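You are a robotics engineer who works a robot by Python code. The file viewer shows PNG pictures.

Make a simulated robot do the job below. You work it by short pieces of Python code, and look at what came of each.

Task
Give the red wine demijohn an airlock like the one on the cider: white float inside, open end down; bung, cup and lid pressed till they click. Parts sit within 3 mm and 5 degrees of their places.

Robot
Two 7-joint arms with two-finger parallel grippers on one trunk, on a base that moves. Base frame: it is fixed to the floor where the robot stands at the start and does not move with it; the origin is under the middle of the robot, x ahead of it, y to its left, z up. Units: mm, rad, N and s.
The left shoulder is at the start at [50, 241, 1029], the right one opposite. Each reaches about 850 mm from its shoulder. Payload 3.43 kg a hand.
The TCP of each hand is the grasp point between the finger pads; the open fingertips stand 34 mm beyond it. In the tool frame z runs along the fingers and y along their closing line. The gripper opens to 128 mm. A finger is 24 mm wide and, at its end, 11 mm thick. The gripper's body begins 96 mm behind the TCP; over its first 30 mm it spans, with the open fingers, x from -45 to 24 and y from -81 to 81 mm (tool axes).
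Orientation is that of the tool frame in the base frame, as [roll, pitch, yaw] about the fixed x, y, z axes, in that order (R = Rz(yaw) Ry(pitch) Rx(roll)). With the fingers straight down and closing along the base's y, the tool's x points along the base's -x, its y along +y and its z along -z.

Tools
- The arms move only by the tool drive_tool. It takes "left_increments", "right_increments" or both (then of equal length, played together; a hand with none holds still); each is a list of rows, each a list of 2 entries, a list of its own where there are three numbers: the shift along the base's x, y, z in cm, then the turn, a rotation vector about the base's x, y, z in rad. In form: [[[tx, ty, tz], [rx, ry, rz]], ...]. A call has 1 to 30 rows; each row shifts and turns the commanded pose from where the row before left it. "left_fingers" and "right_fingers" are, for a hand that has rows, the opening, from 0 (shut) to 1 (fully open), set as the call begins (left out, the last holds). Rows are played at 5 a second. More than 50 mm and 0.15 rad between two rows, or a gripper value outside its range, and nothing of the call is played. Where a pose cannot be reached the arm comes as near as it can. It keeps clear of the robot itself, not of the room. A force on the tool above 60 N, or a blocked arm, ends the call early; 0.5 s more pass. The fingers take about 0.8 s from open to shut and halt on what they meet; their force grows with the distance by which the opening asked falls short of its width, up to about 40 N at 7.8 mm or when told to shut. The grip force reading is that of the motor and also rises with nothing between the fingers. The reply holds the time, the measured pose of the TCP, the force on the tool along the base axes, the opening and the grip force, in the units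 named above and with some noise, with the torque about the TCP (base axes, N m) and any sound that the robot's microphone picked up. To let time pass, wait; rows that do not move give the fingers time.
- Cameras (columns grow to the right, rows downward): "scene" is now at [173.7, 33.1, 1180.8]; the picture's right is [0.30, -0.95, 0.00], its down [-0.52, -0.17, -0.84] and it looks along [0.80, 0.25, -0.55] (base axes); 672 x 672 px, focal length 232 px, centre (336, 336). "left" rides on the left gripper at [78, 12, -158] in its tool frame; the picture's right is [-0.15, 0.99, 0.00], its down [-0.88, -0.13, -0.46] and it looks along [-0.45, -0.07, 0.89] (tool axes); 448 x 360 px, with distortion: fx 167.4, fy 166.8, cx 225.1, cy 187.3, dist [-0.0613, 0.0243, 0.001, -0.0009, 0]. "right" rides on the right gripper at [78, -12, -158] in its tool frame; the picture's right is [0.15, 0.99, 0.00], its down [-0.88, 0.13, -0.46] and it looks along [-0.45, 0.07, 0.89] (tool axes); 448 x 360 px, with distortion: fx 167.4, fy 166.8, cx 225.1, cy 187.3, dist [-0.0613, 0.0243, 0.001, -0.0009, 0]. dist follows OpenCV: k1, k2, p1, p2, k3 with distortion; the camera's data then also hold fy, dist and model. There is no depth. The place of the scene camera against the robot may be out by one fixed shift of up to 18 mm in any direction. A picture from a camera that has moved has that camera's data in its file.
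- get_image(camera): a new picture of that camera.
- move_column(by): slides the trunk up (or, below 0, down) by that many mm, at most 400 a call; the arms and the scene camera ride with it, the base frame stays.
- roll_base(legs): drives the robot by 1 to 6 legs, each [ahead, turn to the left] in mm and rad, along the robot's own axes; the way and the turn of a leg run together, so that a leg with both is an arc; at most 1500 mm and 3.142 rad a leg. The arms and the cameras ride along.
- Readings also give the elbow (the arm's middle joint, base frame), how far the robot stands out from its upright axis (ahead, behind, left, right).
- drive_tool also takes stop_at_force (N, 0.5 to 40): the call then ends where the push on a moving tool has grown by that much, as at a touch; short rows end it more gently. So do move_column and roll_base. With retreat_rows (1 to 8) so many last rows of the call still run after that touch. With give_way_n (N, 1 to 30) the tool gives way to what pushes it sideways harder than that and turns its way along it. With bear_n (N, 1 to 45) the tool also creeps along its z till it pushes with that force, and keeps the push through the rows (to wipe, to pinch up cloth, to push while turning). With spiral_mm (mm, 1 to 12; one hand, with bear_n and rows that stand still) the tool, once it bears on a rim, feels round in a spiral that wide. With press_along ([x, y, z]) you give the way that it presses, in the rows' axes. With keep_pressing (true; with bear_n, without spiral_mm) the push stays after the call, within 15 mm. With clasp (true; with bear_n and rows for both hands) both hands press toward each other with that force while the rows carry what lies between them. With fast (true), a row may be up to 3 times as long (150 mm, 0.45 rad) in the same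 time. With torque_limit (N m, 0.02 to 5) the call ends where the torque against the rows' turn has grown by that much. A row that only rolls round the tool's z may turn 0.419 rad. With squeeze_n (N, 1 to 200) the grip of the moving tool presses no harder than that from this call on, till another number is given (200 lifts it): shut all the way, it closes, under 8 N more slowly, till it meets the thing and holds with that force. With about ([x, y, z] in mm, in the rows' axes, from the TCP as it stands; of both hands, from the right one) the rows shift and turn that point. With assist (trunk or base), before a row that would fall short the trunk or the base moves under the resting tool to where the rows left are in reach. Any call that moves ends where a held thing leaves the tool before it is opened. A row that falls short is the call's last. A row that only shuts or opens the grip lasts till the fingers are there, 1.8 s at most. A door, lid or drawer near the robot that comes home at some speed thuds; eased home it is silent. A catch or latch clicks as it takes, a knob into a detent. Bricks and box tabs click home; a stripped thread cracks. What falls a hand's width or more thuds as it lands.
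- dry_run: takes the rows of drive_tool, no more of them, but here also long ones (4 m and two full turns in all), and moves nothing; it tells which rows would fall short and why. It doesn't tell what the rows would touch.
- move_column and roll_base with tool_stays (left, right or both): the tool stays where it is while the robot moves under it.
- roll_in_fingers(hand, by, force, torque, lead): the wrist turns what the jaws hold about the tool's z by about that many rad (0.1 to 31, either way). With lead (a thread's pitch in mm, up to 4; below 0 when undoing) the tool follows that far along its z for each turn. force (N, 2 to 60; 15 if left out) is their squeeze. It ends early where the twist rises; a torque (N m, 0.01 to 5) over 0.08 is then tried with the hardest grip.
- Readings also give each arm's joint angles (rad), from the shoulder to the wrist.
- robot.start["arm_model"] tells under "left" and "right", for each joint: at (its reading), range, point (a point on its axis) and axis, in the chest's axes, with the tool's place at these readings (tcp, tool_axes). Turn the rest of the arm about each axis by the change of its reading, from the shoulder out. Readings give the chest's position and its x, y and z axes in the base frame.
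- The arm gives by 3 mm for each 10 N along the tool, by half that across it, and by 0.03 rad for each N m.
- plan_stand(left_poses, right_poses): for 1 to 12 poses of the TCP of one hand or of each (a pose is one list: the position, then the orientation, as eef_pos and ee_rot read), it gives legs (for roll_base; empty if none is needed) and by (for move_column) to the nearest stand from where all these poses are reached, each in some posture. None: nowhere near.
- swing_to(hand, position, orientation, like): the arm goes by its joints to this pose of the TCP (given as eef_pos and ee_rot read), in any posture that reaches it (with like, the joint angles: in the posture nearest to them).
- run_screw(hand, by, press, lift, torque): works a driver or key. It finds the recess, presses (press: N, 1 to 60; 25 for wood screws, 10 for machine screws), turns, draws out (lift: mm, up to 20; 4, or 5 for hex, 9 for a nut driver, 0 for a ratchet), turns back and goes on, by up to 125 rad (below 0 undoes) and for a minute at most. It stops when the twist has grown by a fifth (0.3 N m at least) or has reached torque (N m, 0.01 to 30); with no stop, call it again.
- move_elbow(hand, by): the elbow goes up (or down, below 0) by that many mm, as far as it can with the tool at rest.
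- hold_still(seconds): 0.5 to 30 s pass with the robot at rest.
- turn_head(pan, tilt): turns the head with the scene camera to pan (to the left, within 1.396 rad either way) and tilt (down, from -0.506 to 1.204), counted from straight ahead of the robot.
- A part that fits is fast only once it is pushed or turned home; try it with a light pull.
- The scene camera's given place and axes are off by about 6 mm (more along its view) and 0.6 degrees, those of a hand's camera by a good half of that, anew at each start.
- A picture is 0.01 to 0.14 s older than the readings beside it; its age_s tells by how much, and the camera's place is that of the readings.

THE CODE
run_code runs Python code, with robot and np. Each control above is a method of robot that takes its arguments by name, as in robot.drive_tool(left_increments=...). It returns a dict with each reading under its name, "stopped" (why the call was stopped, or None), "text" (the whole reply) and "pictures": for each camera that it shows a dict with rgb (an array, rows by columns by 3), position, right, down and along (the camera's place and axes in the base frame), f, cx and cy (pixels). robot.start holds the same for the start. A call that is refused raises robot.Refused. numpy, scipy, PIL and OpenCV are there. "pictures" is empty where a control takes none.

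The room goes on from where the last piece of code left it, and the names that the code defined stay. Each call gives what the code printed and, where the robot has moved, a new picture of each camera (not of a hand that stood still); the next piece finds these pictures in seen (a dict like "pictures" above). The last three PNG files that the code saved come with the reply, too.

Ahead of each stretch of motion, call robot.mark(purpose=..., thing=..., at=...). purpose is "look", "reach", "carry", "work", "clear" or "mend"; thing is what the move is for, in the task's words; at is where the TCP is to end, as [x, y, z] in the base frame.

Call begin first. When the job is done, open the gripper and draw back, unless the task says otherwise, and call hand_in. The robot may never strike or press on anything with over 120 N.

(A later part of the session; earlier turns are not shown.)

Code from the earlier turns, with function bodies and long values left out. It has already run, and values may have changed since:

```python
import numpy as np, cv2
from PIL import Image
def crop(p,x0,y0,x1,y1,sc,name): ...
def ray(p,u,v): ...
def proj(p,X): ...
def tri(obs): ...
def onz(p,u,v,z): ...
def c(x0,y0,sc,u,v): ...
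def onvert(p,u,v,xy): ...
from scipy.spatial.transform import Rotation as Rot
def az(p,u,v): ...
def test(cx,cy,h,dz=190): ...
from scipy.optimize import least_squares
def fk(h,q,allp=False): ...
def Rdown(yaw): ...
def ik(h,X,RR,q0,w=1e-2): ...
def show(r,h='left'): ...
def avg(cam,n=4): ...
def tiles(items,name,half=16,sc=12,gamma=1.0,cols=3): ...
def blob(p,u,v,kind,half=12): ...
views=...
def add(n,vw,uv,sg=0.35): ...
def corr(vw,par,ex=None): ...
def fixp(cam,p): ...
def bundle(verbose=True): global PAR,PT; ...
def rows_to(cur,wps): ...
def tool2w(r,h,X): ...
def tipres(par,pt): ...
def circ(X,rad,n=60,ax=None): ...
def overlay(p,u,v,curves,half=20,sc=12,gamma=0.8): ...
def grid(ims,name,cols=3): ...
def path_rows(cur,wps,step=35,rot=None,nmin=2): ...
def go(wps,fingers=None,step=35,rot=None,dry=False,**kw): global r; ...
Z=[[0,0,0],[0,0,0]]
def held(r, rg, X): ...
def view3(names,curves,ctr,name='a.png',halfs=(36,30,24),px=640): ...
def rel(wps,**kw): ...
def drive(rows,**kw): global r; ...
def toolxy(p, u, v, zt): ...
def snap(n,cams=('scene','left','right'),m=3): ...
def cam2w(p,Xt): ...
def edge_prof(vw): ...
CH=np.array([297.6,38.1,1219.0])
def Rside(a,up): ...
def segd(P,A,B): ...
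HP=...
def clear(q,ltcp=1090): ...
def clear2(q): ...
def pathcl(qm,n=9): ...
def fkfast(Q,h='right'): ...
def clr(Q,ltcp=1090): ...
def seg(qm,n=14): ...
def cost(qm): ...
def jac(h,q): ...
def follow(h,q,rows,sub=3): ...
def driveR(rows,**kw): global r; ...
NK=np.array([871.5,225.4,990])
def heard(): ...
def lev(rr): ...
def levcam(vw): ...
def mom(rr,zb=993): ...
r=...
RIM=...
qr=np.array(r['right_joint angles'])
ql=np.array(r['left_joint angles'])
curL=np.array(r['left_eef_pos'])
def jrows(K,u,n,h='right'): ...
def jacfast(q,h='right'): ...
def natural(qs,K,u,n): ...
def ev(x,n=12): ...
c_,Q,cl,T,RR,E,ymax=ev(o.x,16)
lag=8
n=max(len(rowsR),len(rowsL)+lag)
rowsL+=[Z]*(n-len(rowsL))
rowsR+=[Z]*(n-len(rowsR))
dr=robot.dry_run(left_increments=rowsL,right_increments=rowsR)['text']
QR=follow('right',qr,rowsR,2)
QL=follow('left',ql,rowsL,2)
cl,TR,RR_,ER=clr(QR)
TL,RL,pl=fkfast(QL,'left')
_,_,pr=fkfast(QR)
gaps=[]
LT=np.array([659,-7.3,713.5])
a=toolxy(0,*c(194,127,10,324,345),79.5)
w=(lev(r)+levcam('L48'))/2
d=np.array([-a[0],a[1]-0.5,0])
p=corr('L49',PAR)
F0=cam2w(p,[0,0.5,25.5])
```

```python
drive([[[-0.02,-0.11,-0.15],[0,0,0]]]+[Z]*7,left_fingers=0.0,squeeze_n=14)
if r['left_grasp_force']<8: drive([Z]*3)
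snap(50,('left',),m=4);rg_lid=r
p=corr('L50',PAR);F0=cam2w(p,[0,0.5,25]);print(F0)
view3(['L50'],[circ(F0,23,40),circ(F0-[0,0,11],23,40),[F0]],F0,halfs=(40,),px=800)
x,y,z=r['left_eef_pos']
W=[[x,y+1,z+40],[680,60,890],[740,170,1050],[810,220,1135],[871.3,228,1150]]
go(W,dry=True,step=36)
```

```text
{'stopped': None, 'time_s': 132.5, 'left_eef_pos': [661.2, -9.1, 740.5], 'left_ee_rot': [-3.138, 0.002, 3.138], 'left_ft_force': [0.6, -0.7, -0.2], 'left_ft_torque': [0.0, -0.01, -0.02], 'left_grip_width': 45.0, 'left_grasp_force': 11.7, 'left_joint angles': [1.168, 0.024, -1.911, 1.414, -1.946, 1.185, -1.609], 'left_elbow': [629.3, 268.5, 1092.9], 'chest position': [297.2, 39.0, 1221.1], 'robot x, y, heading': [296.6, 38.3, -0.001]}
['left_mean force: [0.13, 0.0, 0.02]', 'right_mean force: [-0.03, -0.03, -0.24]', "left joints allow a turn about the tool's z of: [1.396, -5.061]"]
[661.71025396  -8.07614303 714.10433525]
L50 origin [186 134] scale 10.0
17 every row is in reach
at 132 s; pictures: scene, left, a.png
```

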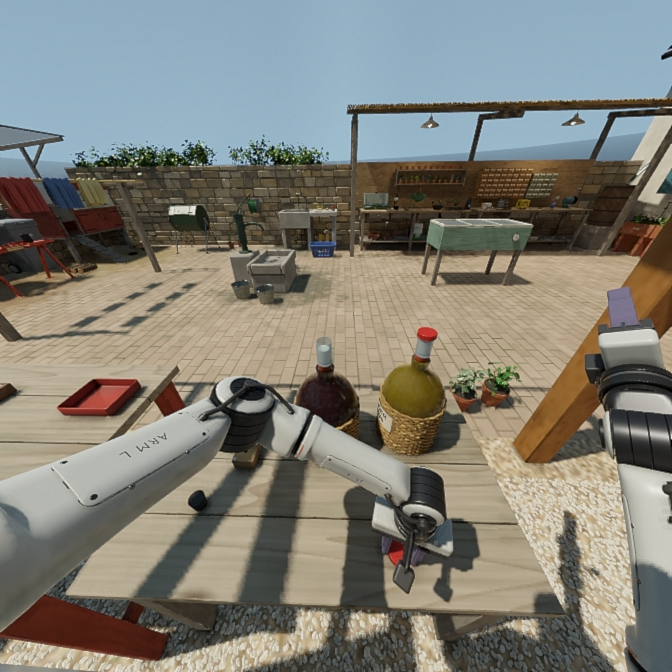

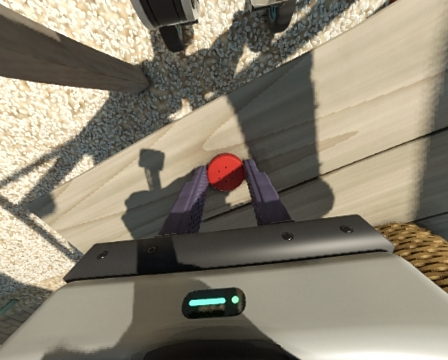

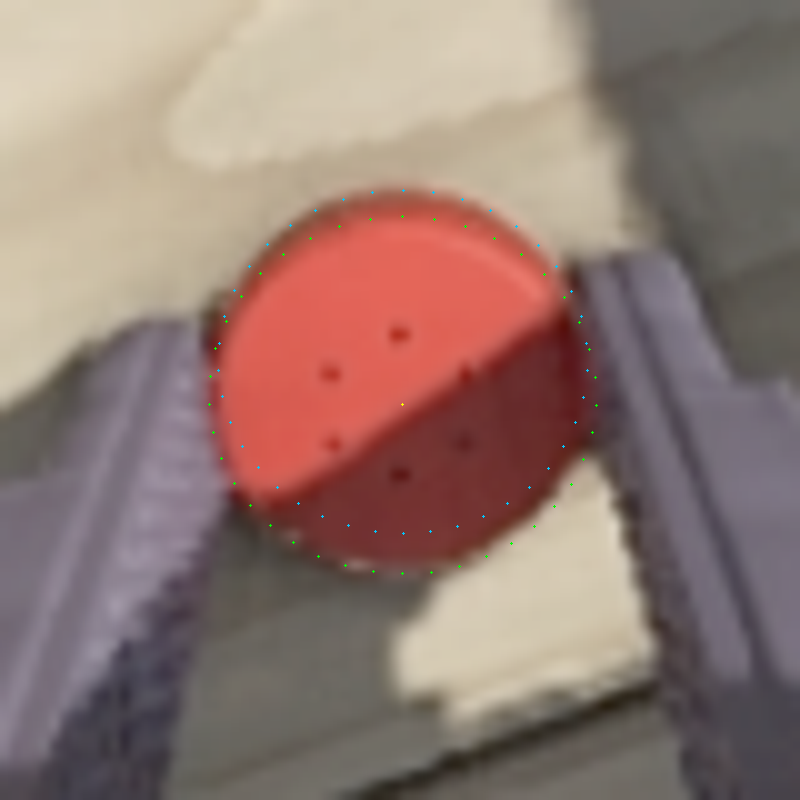

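```python
robot.mark(purpose='carry',thing='lid',at=[871.5,228,1098])
go(W,step=36)
snap(51,('left','scene'),m=8)
p=corr('L51',PAR);F0=cam2w(p,[-0.2,0.2,25]);print(F0,lev(r).round(4),levcam('L51').round(4))
view3(['L51','S51'],[circ(RIM,19,40),circ(RIM-[0,0,62.5],19,40),circ(F0,23,40),circ(F0-[0,0,11],23,40)],RIM+[0,0,20],halfs=(36,26),px=680)
```

```text
{'stopped': None, 'time_s': 136.3, 'left_eef_pos': [870.6, 229.4, 1147.6], 'left_ee_rot': [-3.137, -0.002, 3.136], 'left_ft_force': [-0.3, 0.0, -0.3], 'left_ft_torque': [-0.01, -0.05, 0.04], 'left_grip_width': 45.0, 'left_grasp_force': 11.6, 'left_joint angles': [1.854, 0.424, -1.524, 1.04, -1.421, 1.838, -2.499], 'left_elbow': [629.2, 388.5, 1301.5], 'chest position': [296.7, 37.8, 1219.0], 'robot x, y, heading': [296.6, 38.3, -0.001]}
["left joints allow a turn about the tool's z of: [0.524, -5.585]"]
[ 871.31928108  228.63945595 1123.19851331] [ 0.0046 -0.002   0.0056] [ 0.005  -0.0021  0.    ]
L51 origin [189 129] scale 9.444444444444445
S51 origin [298 308] scale 13.076923076923077
at 136 s; pictures: scene, left, a.png
```

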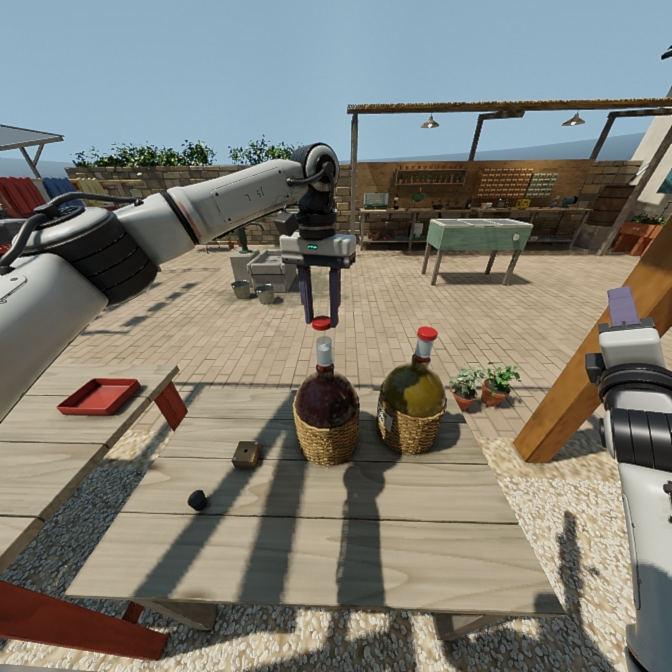

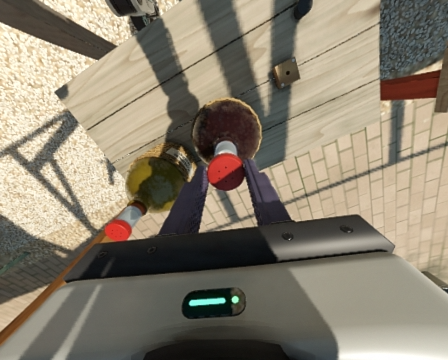

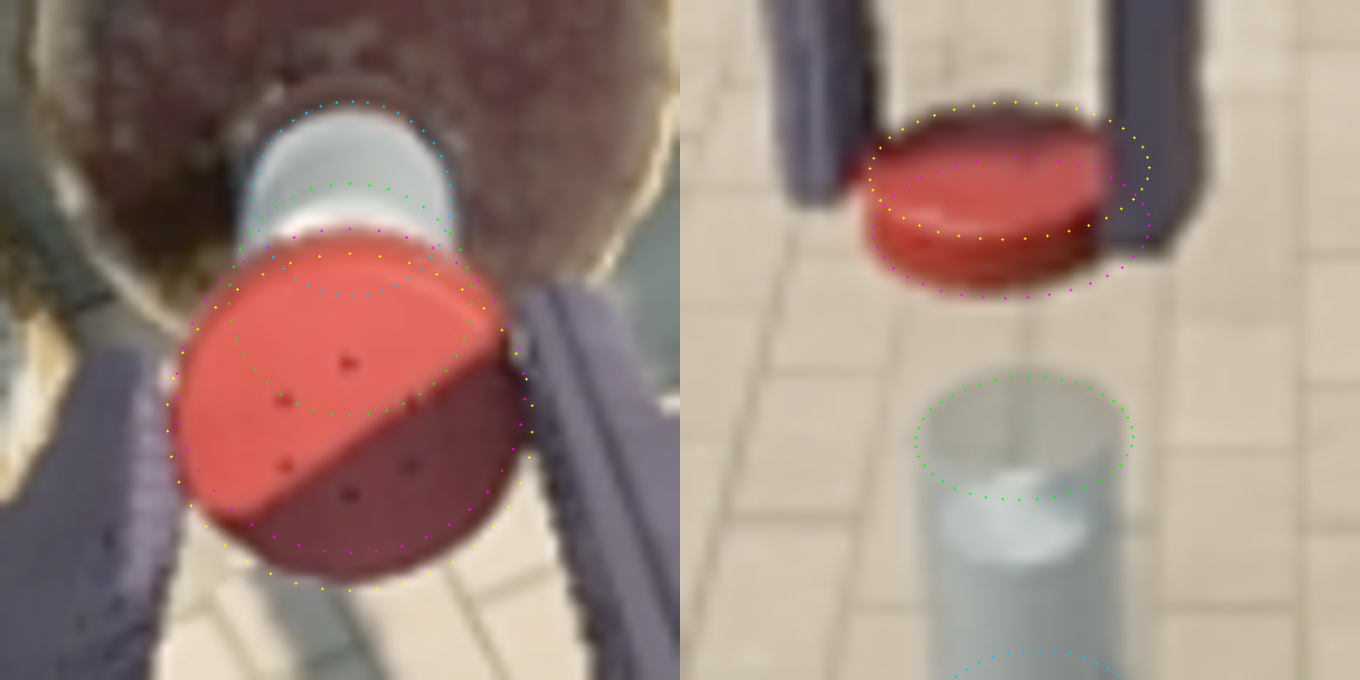

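```python
def near_edge(vw,v0,v1):
    a=views[vw][1]['rgb'].astype(float);pts=[]
    for u in range(217,234):
        b=a[v0:v1,u,2];hi=np.percentile(b,90);lo=b[:3].mean();th=(hi+lo)/2
        i=np.argmax(b>th)
        if i>0: pts.append((u,v0+i-1+(th-b[i-1])/(b[i]-b[i-1])))
    return np.array(pts)
def fitbottom(vw,zt,v0,v1,rad=None):
    pts=near_edge(vw,v0,v1);X=np.array([toolxy(0,u,v,zt)[:2] for u,v in pts])
    o=least_squares(lambda x:np.linalg.norm(X-x,axis=1)-19,[0,0],loss='soft_l1',f_scale=0.3);return o.x,o.fun.std()
for vw,ztcp,(v0,v1),rimc in (('L40',1108.6,(139,158),(225.7,170.0)),('L41',1102.4,(140,158),(225.7,171.9)),('L47',1104.9,(139,158),(224.7,170.6)),('L45',1150.1,(136,152),None),('L51',1147.9,(135,150),None)):
    xb,sd=fitbottom(vw,ztcp-1006.3,v0,v1)
    print(vw,'bottom',xb.round(2),round(sd,2),'rim',None if rimc is None else toolxy(0,*rimc,ztcp-1068.6),'tilt',levcam(vw).round(4))
print('lid',toolxy(0,*c(189,129,680/72,348,431),25))
```

```text
L40 bottom [-1.62  0.46] 0.23 rim [-0.91  0.34 40.  ] tilt [0.0082 0.0001 0.    ]
L41 bottom [-1.66 -0.37] 0.19 rim [-0.99  0.33 33.8 ] tilt [ 0.0005 -0.0004  0.    ]
L47 bottom [-1.18 -0.87] 0.19 rim [-0.07 -0.8  36.3 ] tilt [-0.0026 -0.0005 -0.    ]
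L45 bottom [-3.32 -2.08] 0.15 rim None tilt [-0.0033 -0.0023 -0.    ]
L51 bottom [-3.   -0.59] 0.23 rim None tilt [ 0.005  -0.0021  0.    ]
lid [-2.2e-01  2.0e-02  2.5e+01]
at 136 s; pictures: none, as the robot has not moved
```

```python
rel([[1.7,-1.4,-20],[1.7,-1.4,-40]],step=14,rot=[0.004,-0.002,0])
snap(52,('left','scene'),m=8)
p=corr('L52',PAR);F0=cam2w(p,[-0.2,0.0,25]);print(F0,lev(r).round(4),levcam('L52').round(4))
print(fitbottom('L52',F0[2]+25-1006.8,139,153))
view3(['L52','S52'],[circ(RIM,19,40),circ(RIM-[0,0,62.5],19,40),circ(F0,23,40),circ(F0-[0,0,11],23,40)],RIM,halfs=(36,20),px=680)
```

```text
{'stopped': None, 'time_s': 137.5, 'left_eef_pos': [872.4, 228.1, 1107.7], 'left_ee_rot': [-3.138, 0.002, 3.138], 'left_ft_force': [0.6, -0.8, 0.1], 'left_ft_torque': [-0.01, 0.0, -0.01], 'left_grip_width': 45.0, 'left_grasp_force': 11.3, 'left_joint angles': [1.789, 0.449, -1.539, 1.1, -1.45, 1.768, -2.475], 'left_elbow': [631.9, 397.7, 1283.1], 'chest position': [296.7, 37.8, 1219.0], 'robot x, y, heading': [296.6, 38.3, -0.001]}
["left joints allow a turn about the tool's z of: [0.524, -5.76]"]
[ 874.57979172  227.58479976 1083.38399174] [0.0036 0.002  0.0036] [0.0047 0.0016 0.    ]
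(array([0.31722457, 0.92273775]), np.float64(0.13771948065323464))
L52 origin [190 132] scale 9.444444444444445
S52 origin [304 321] scale 17.0
at 137 s; pictures: scene, left, a.png
```

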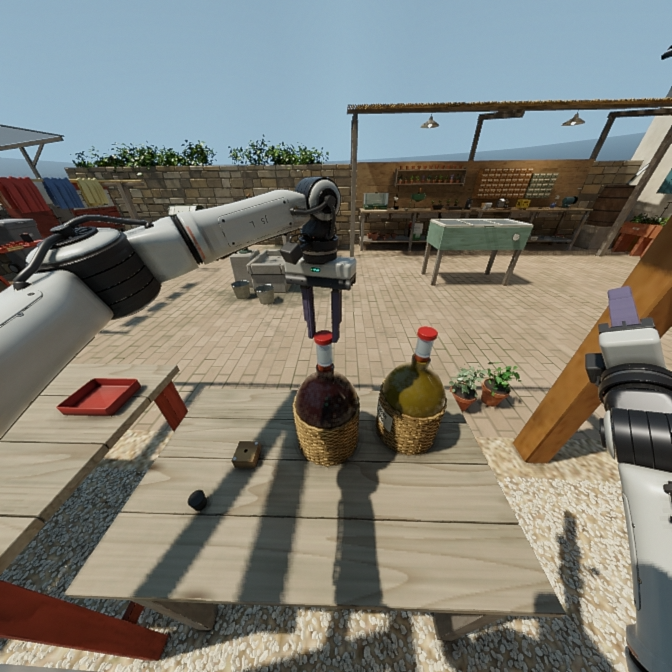

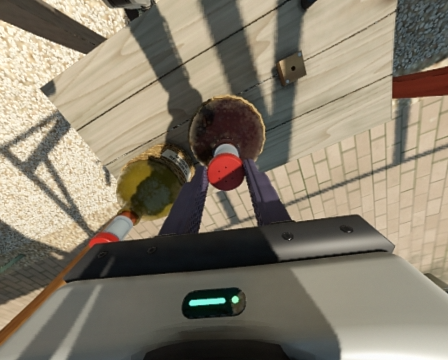

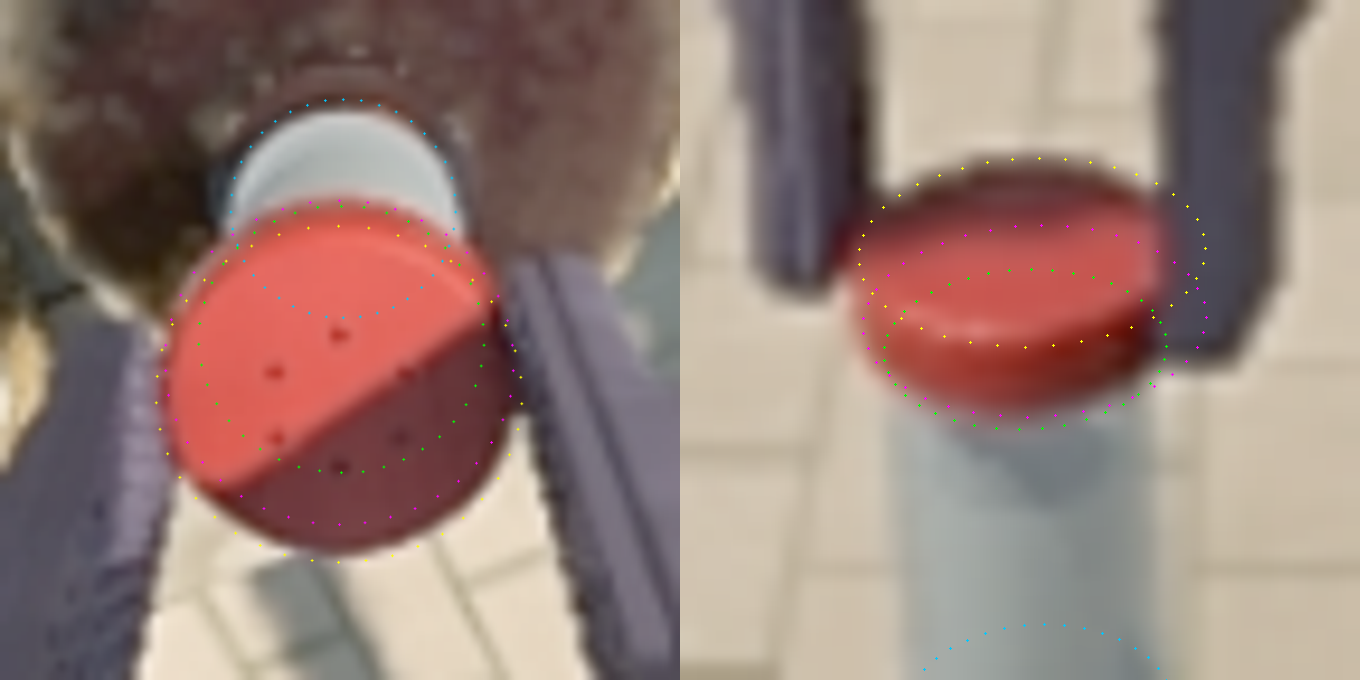

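```python
drive([[[-0.1,0.01,-0.1],[0.002,0,0]]]+[[[0,0,-0.12],[0,0,0]]]*8+[Z,Z],stop_at_force=2)
print(mom(r))
snap(53,('left','scene'),m=8)
p=corr('L53',PAR);F0=cam2w(p,[-0.2,0.0,25]);print(F0,lev(r).round(4),levcam('L53').round(4))
print(fitbottom('L53',F0[2]+25-1006.8,140,153))
view3(['L53','S53'],[circ(F0,23,40),circ(F0-[0,0,11],23,40)],RIM,halfs=(36,20),px=680)
```

```text
{'stopped': "stopped in row 8 (left hand): the force on the tool changed by as much as was asked; the commanded pose now lies on the row's line, as far along as the tool got", 'time_s': 139.6, 'left_eef_pos': [872.0, 227.3, 1102.0], 'left_ee_rot': [3.137, 0.0, 3.138], 'left_ft_force': [0.6, -0.2, -0.4], 'left_ft_torque': [0.01, -0.05, 0.01], 'left_grip_width': 45.0, 'left_grasp_force': 11.9, 'left_joint angles': [1.778, 0.45, -1.545, 1.112, -1.457, 1.761, -2.468], 'left_elbow': [629.8, 395.0, 1280.0], 'chest position': [296.8, 37.8, 1219.0], 'robot x, y, heading': [296.6, 38.3, -0.001]}
["left joints allow a turn about the tool's z of: [0.524, -5.411]", "stopped in row 8 (left hand): the force on the tool changed by as much as was asked; the commanded pose now lies on the row's line, as far along as the tool got"]
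[0.03 0.02 0.01]
[ 872.94339601  227.13586084 1077.29783238] [-0.0046  0.      0.0036] [-0.0037 -0.002  -0.    ]
(array([-1.00276518,  0.37709165]), np.float64(0.24505982968179185))
L53 origin [190 135] scale 9.444444444444445
S53 origin [304 321] scale 17.0
at 140 s; pictures: scene, left, a.png
```

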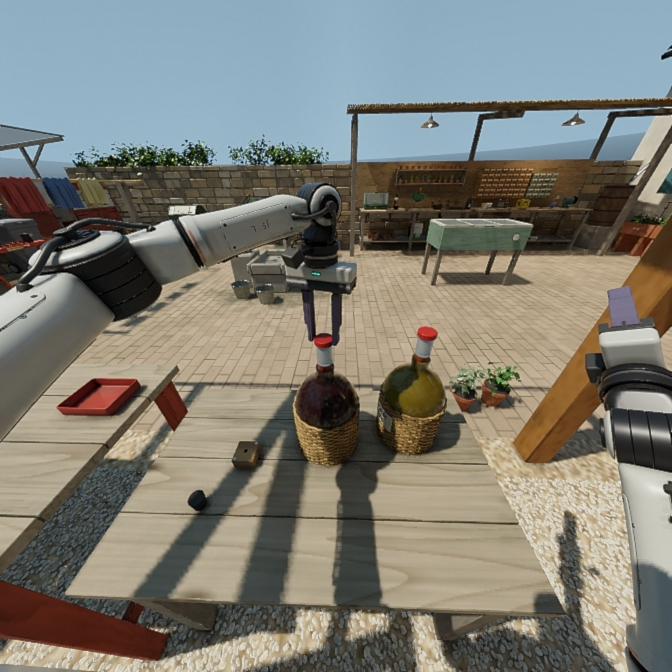

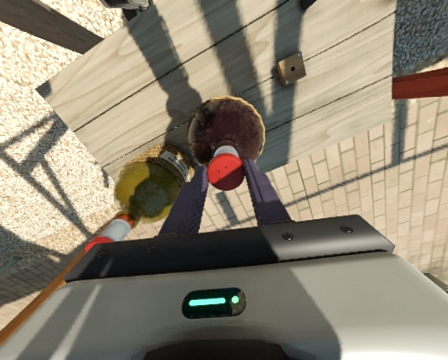

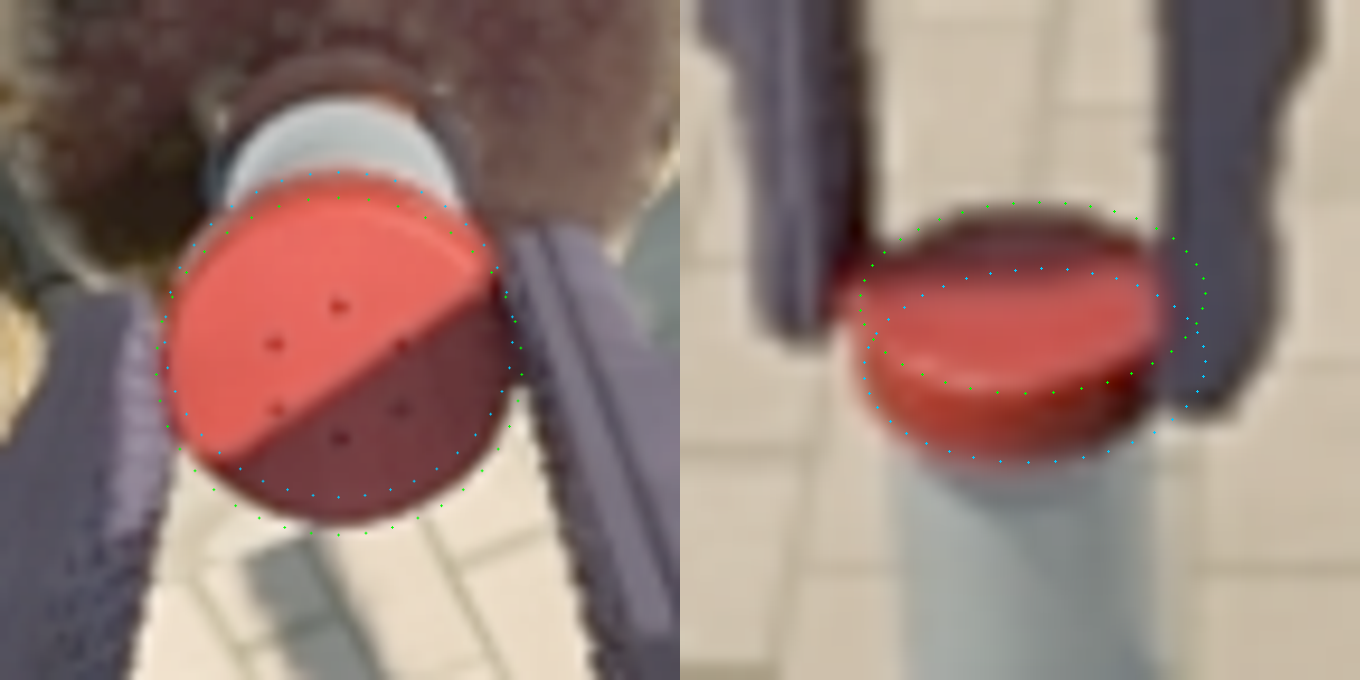

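```python
for i in range(4):
    r=robot.drive_tool(left_increments=[[[0,0,-0.15],[0,0,0]]])
    print(r['left_eef_pos'],r['left_ft_force'],r['left_ft_torque'],'M',mom(r),heard())
    if heard() or np.linalg.norm(r['left_ft_force'])>1.6: break
snap(54,('left','scene'),m=6)
p=corr('L54',PAR);F0=cam2w(p,[-0.2,0.0,25]);print(F0)
view3(['L54','S54'],[circ(F0,23,40),circ(F0-[0,0,11],23,40)],RIM,halfs=(36,20),px=680)
```

```text
[870.4, 228.1, 1099.6] [-0.3, -0.2, 0.1] [0.01, -0.01, -0.03] M [ 0.03 -0.04 -0.03] ['heard: pop']
[ 870.35281274  228.07685156 1075.11111853]
L54 origin [190 138] scale 9.444444444444445
S54 origin [304 321] scale 17.0
at 140 s; pictures: scene, a.png
```

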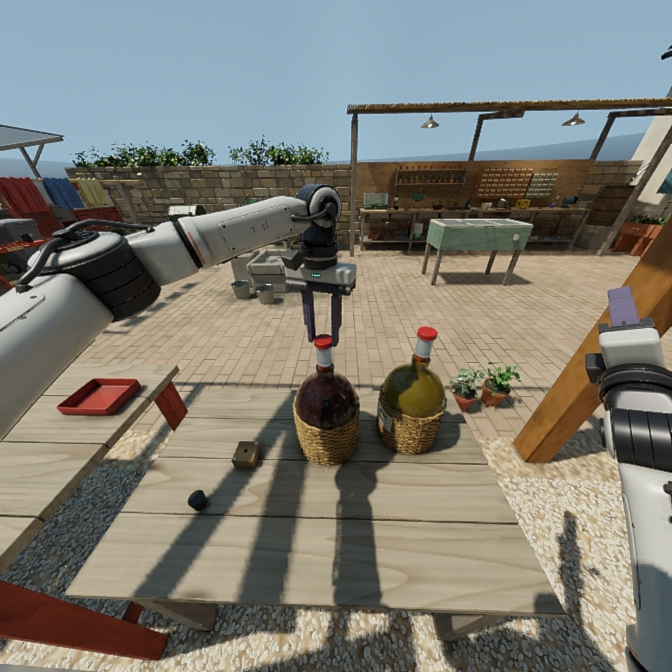

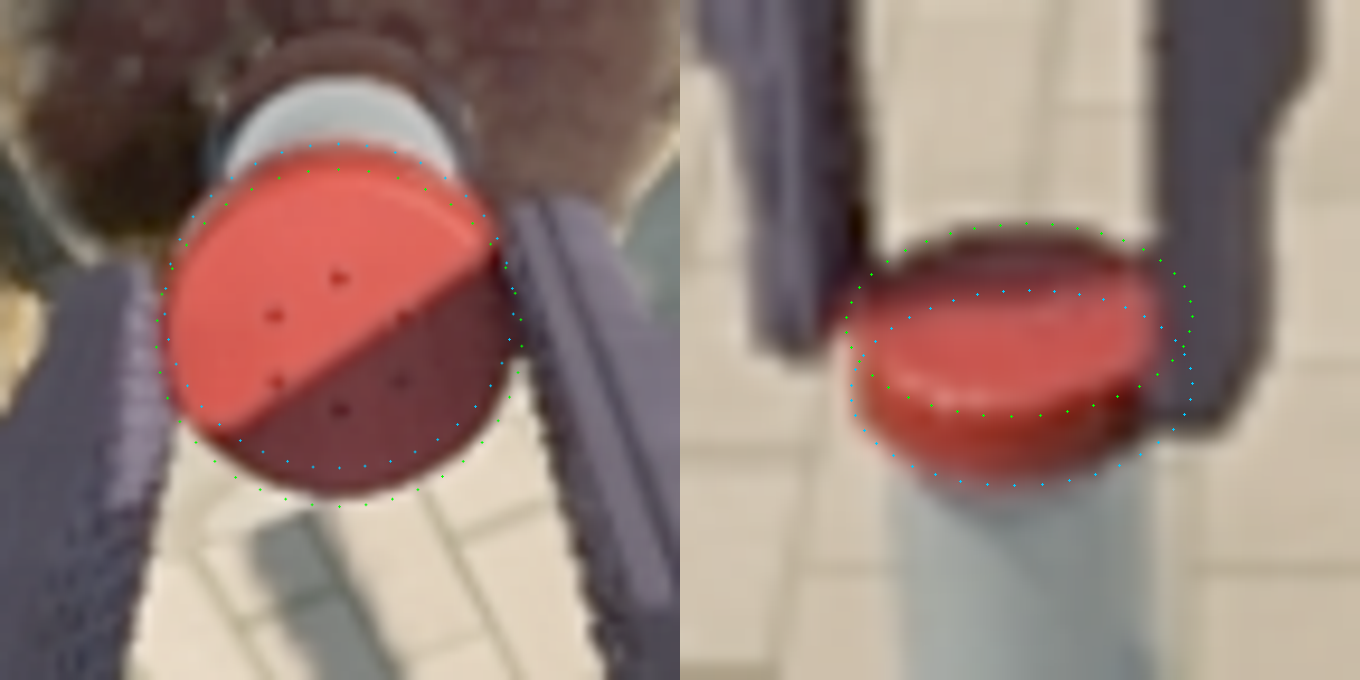

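```python
snap(54,('left','scene'),m=10)
for n in (42,45,47,51,52,53,54): print(n,*edge_prof('S%d'%n),views['S%d'%n][1]['position'],proj(corr('S%d'%n,PAR),PT['neck']).round(2))
print(fitbottom('L54',1100.1-1006.8,140,153))
ims=[]
for vw in ('S52','S53','S54'):
    a=views[vw][1]['rgb'][344:376,312:337];ims.append(np.array(Image.fromarray((255*(a/255.)**.65).astype(np.uint8)).resize((450,576),Image.BICUBIC)))
for vw in ('L52','L53','L54'):
    a=views[vw][1]['rgb'][130:168,211:241];ims.append(np.array(Image.fromarray((255*(a/255.)**.6).astype(np.uint8)).resize((450,576),Image.BICUBIC)))
grid(ims,'a.png',3)
for vw in ('S52','S53','S54'):
    a=views[vw][1]['rgb'].astype(float)
    print(vw,'cup row352',(a[351:354,314:335,0]-a[351:354,314:335,2]).mean(0).round().astype(int))
    print(vw,'bung row367',(a[366:369,314:335,0]).mean(0).round().astype(int))
```

```text
42 365.62 [-10.  -6.   2.  14.  28.  38.  41.  36.  30.  24.  19.  16.] [ 471.3   70.7 1370. ] [[324.73 366.03]]
45 365.78 [-10.  -7.  -0.  12.  28.  41.  44.  40.  34.  26.  20.  16.] [ 471.3   70.7 1370.9] [[324.75 366.3 ]]
47 365.73 [ -8. -11.  -9.   1.  18.  35.  43.  40.  33.  26.  20.  16.] [ 471.3   70.7 1370.9] [[324.74 366.31]]
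51 365.97 [ -8. -10.  -9.  -1.  14.  28.  35.  34.  29.  24.  20.  17.] [ 471.3   70.8 1371.7] [[324.78 366.55]]
52 366.07 [ -6. -10. -10.  -2.  12.  26.  35.  35.  29.  24.  20.  17.] [ 471.3   70.8 1371.7] [[324.78 366.56]]
53 366.1 [ -7. -10.  -9.  -2.  12.  26.  34.  34.  28.  24.  20.  18.] [ 471.4   70.8 1371.7] [[324.77 366.55]]
54 350.02 [ -6.  -9. -10.  -4.   7.  22.  33.  35.  30.  25.  20.  17.] [ 471.2   70.7 1371.7] [[324.76 366.53]]
(array([-1.57694199,  0.25504002]), np.float64(0.17910134215633272))
S52 cup row352 [42 36 24 11  3 -1 -2 -3 -4 -5 -5 -6 -5 -5 -4 -2  2 11 24 35 40]
S52 bung row367 [179 165  80  63 107 119 104  92  82  69  66  58  57  52  49  47  44  45
  49  58 136]
S53 cup row352 [42 36 24 11  5  1 -1 -3 -4 -5 -6 -6 -6 -5 -4 -3  2 12 25 35 40]
S53 bung row367 [179 165  78  67 113 112  98  90  80  69  66  57  59  53  50  51  46  45
  44  60 140]
S54 cup row352 [42 34 21  9  3  1 -1 -3 -5 -6 -6 -6 -5 -4 -3 -2  3 15 28 38 41]
S54 bung row367 [180 164  78  68 113 112  98  89  88  78  73  71  66  62  56  51  47  49
  47  61 142]
at 140 s; pictures: a.png
```

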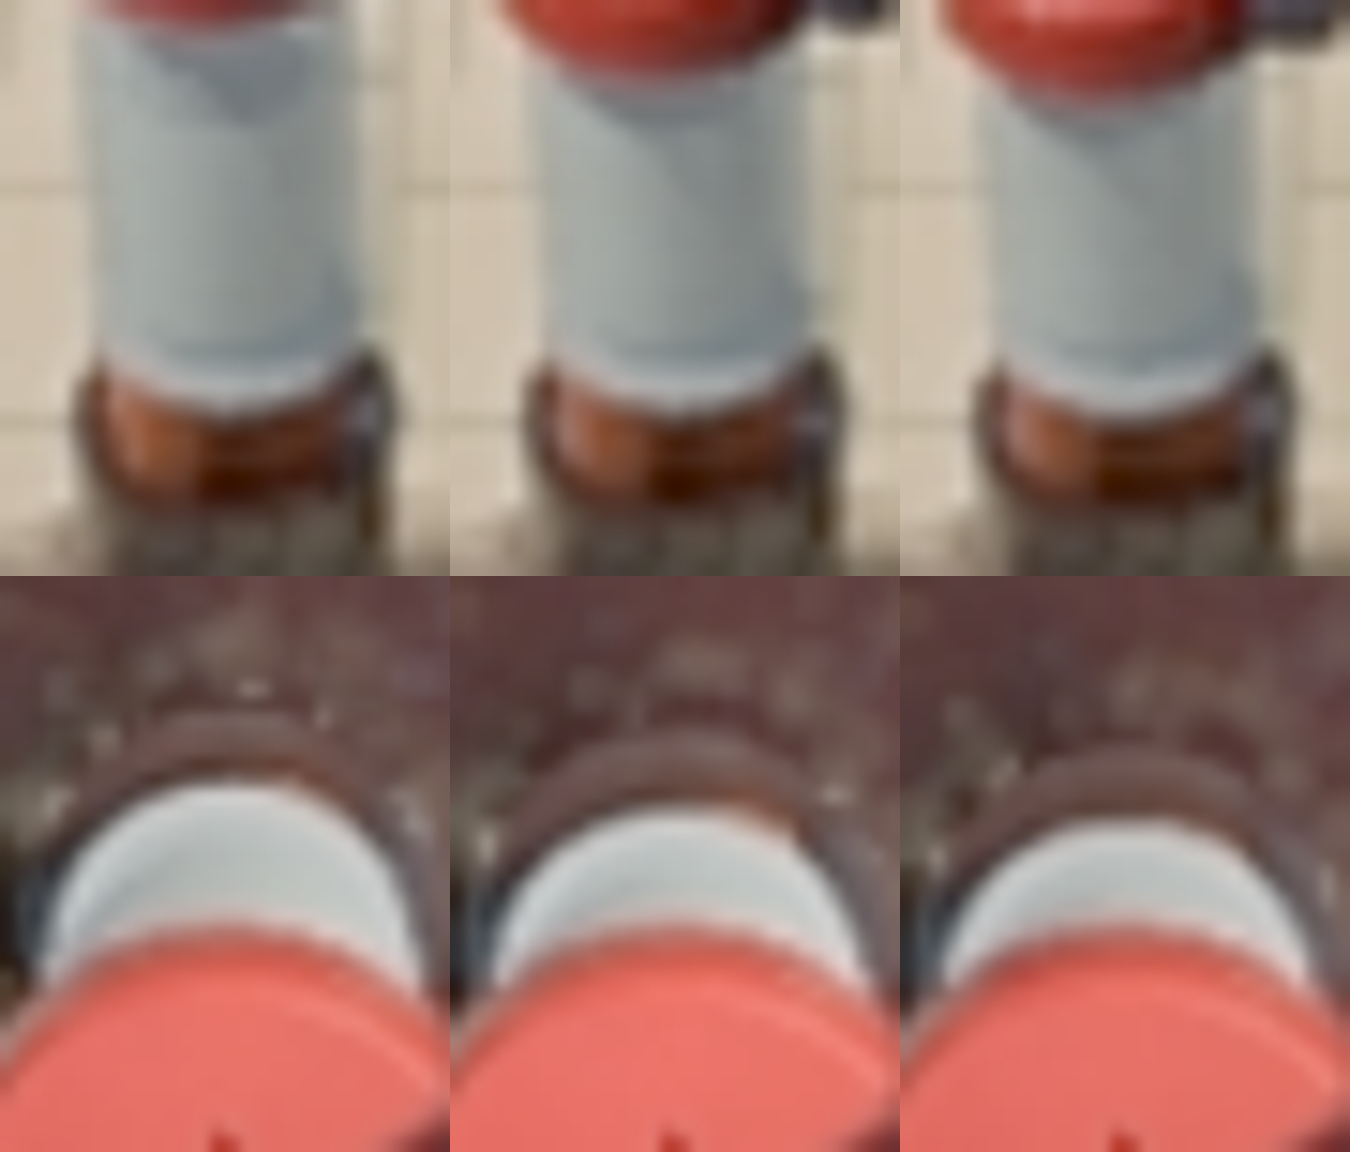

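```python
robot.mark(purpose='work',thing='lid',at=[871.2,228,1096])
dn=0
while dn<12:
    stp=4 if dn==0 else 2
    r=robot.drive_tool(left_increments=[[[0.03 if dn==0 else 0,0,-0.2],[0,0,0]]]*(stp//2));dn+=stp
    print(dn,r['left_eef_pos'],r['left_ft_force'],r['left_ft_torque'],'M',mom(r),r['left_grip_width'],heard())
    if heard() or r['left_ft_force'][2]>11: break
snap(55,('left','scene'),m=6)
p=corr('L55',PAR);F0=cam2w(p,[-0.2,0.0,25]);print(F0)
view3(['L55','S55'],[circ(F0,23,40),circ(F0-[0,0,11],23,40)],RIM-[0,0,25],halfs=(40,26),px=680)
```

```text
4 [871.2, 227.1, 1099.4] [0.5, 0.5, 5.1] [-0.02, -0.03, 0.05] M [-0.07  0.02  0.05] 45.0 []
6 [871.2, 227.1, 1099.4] [0.7, 0.6, 7.5] [-0.03, 0.02, -0.02] M [-0.09  0.09 -0.02] 45.0 []
8 [870.9, 227.3, 1099.2] [0.9, -0.5, 8.5] [0.01, -0.06, 0.01] M [0.06 0.04 0.01] 45.2 []
10 [872.5, 226.2, 1096.8] [0.9, 1.3, 12.1] [0.05, -0.06, 0.02] M [-0.08  0.03  0.02] 45.1 ['heard: snap']
[ 873.5326054   227.80978125 1072.1392491 ]
L55 origin [185 125] scale 8.5
S55 origin [298 324] scale 13.076923076923077
at 142 s; pictures: scene, a.png
```

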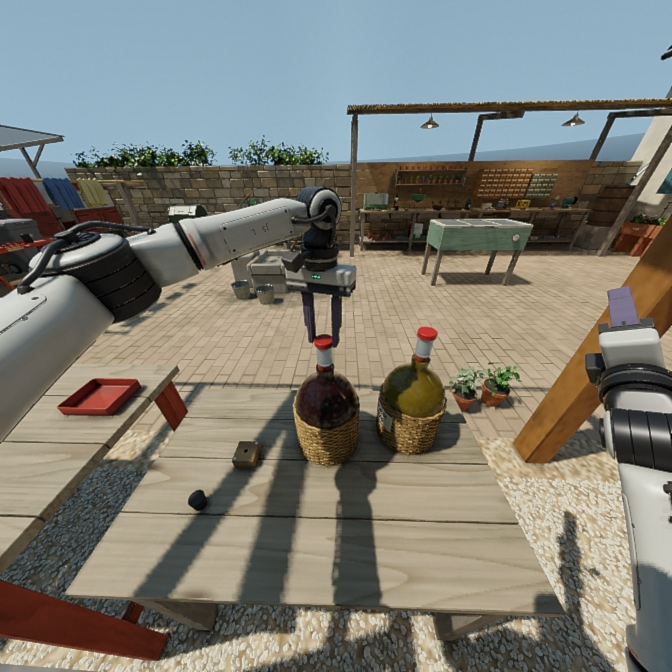

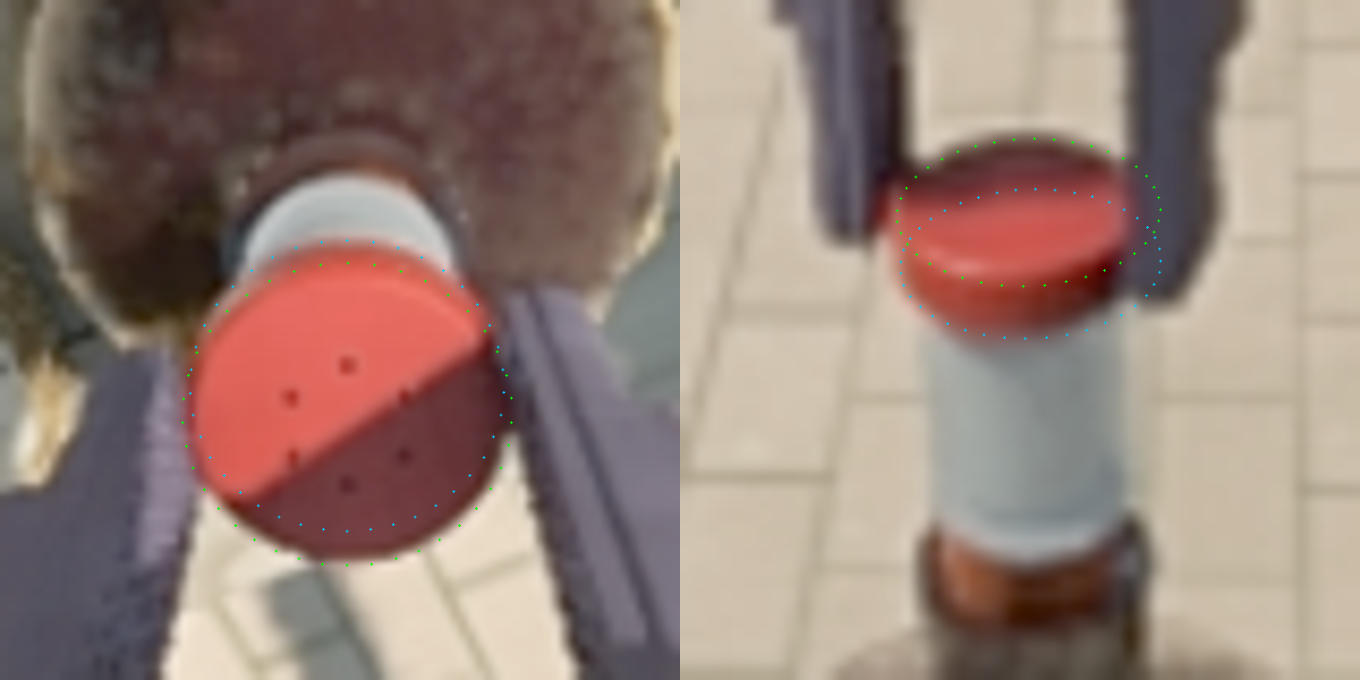

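```python
snap(56,m=4)
from PIL import Image
for k in ['L56','S56','R56']:
    p=views[k][1];print(k,p['position'],p['along'])
ims=[]
curves=[circ([871.5,228,989.6],23),circ([871.5,228,1006],18),circ([871.5,228,1068.6],19)]
view3(['S56','R56','L56'],[],[871.5,228,1025],halfs=(36,30,70))
Image.fromarray(np.clip(views['L56'][1]['rgb'],0,255).astype(np.uint8)).resize((1344,1080),Image.BICUBIC).save('b.png')
Image.fromarray(np.clip(views['S56'][1]['rgb'],0,255).astype(np.uint8)).resize((1344,1344),Image.BICUBIC).save('c.png')
print(PAR, CH, PT, RIM, NK)
```

```text
L56 [ 792.8  238.9 1254.5] [ 0.4564 -0.0632 -0.8876]
S56 [ 470.3   70.5 1371.9] [ 0.7973  0.2519 -0.5485]
R56 [ 759.6 -291.3 1195.6] [ 0.9918  0.0329 -0.1232]
S56 origin [288 320] scale 8.88888888888889
R56 origin [-938 2389] scale 10.666666666666666
L56 origin [155  90] scale 4.571428571428571
{'scene': array([ 2.03528911e+00,  6.99038976e+00, -5.47132992e+00,  2.38161888e-03,
       -6.55780162e-03, -6.19263900e-04]), 'left': array([ 1.01270601,  2.91038763,  0.53605773, -0.00556513, -0.00713253,
        0.00395044]), 'right': array([ 3.35357798e+00,  1.27311640e+00,  2.66472609e+00, -7.26982289e-03,
       -1.35916775e-03, -2.34260462e-03])} [ 297.6   38.1 1219. ] {'bt': array([ 871.57366706,  227.68748846, 1010.82897494]), 'bung': array([572.5944449 , 250.92003825, 739.96681476]), 'cidlid': array([ 968.56035555,    5.57640768, 1079.27137414]), 'cupbot': array([740.99076031, 428.80186433, 738.82473933]), 'cuptop': array([740.81873609, 428.77100132, 798.09355152]), 'flo': array([524.57766536, 384.67224075, 736.94592949]), 'hb': array([ 868.75413075,  228.76185715, 1090.16042767]), 'lid': array([659.00387815,  -7.31219267, 716.40221547]), 'neck': array([871.48204345, 227.9040682 , 993.03253164]), 'scrA': array([712.4480909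 , 443.92556642, 736.44172648]), 'scrB': array([769.43138302, 412.28478254, 737.39305021]), 'tFL': array([400.21205385, 602.31570428, 701.92090009])} [ 872.3  228.2 1069. ] [871.5 225.4 990. ]
at 142 s; pictures: a.png, b.png, c.png
```

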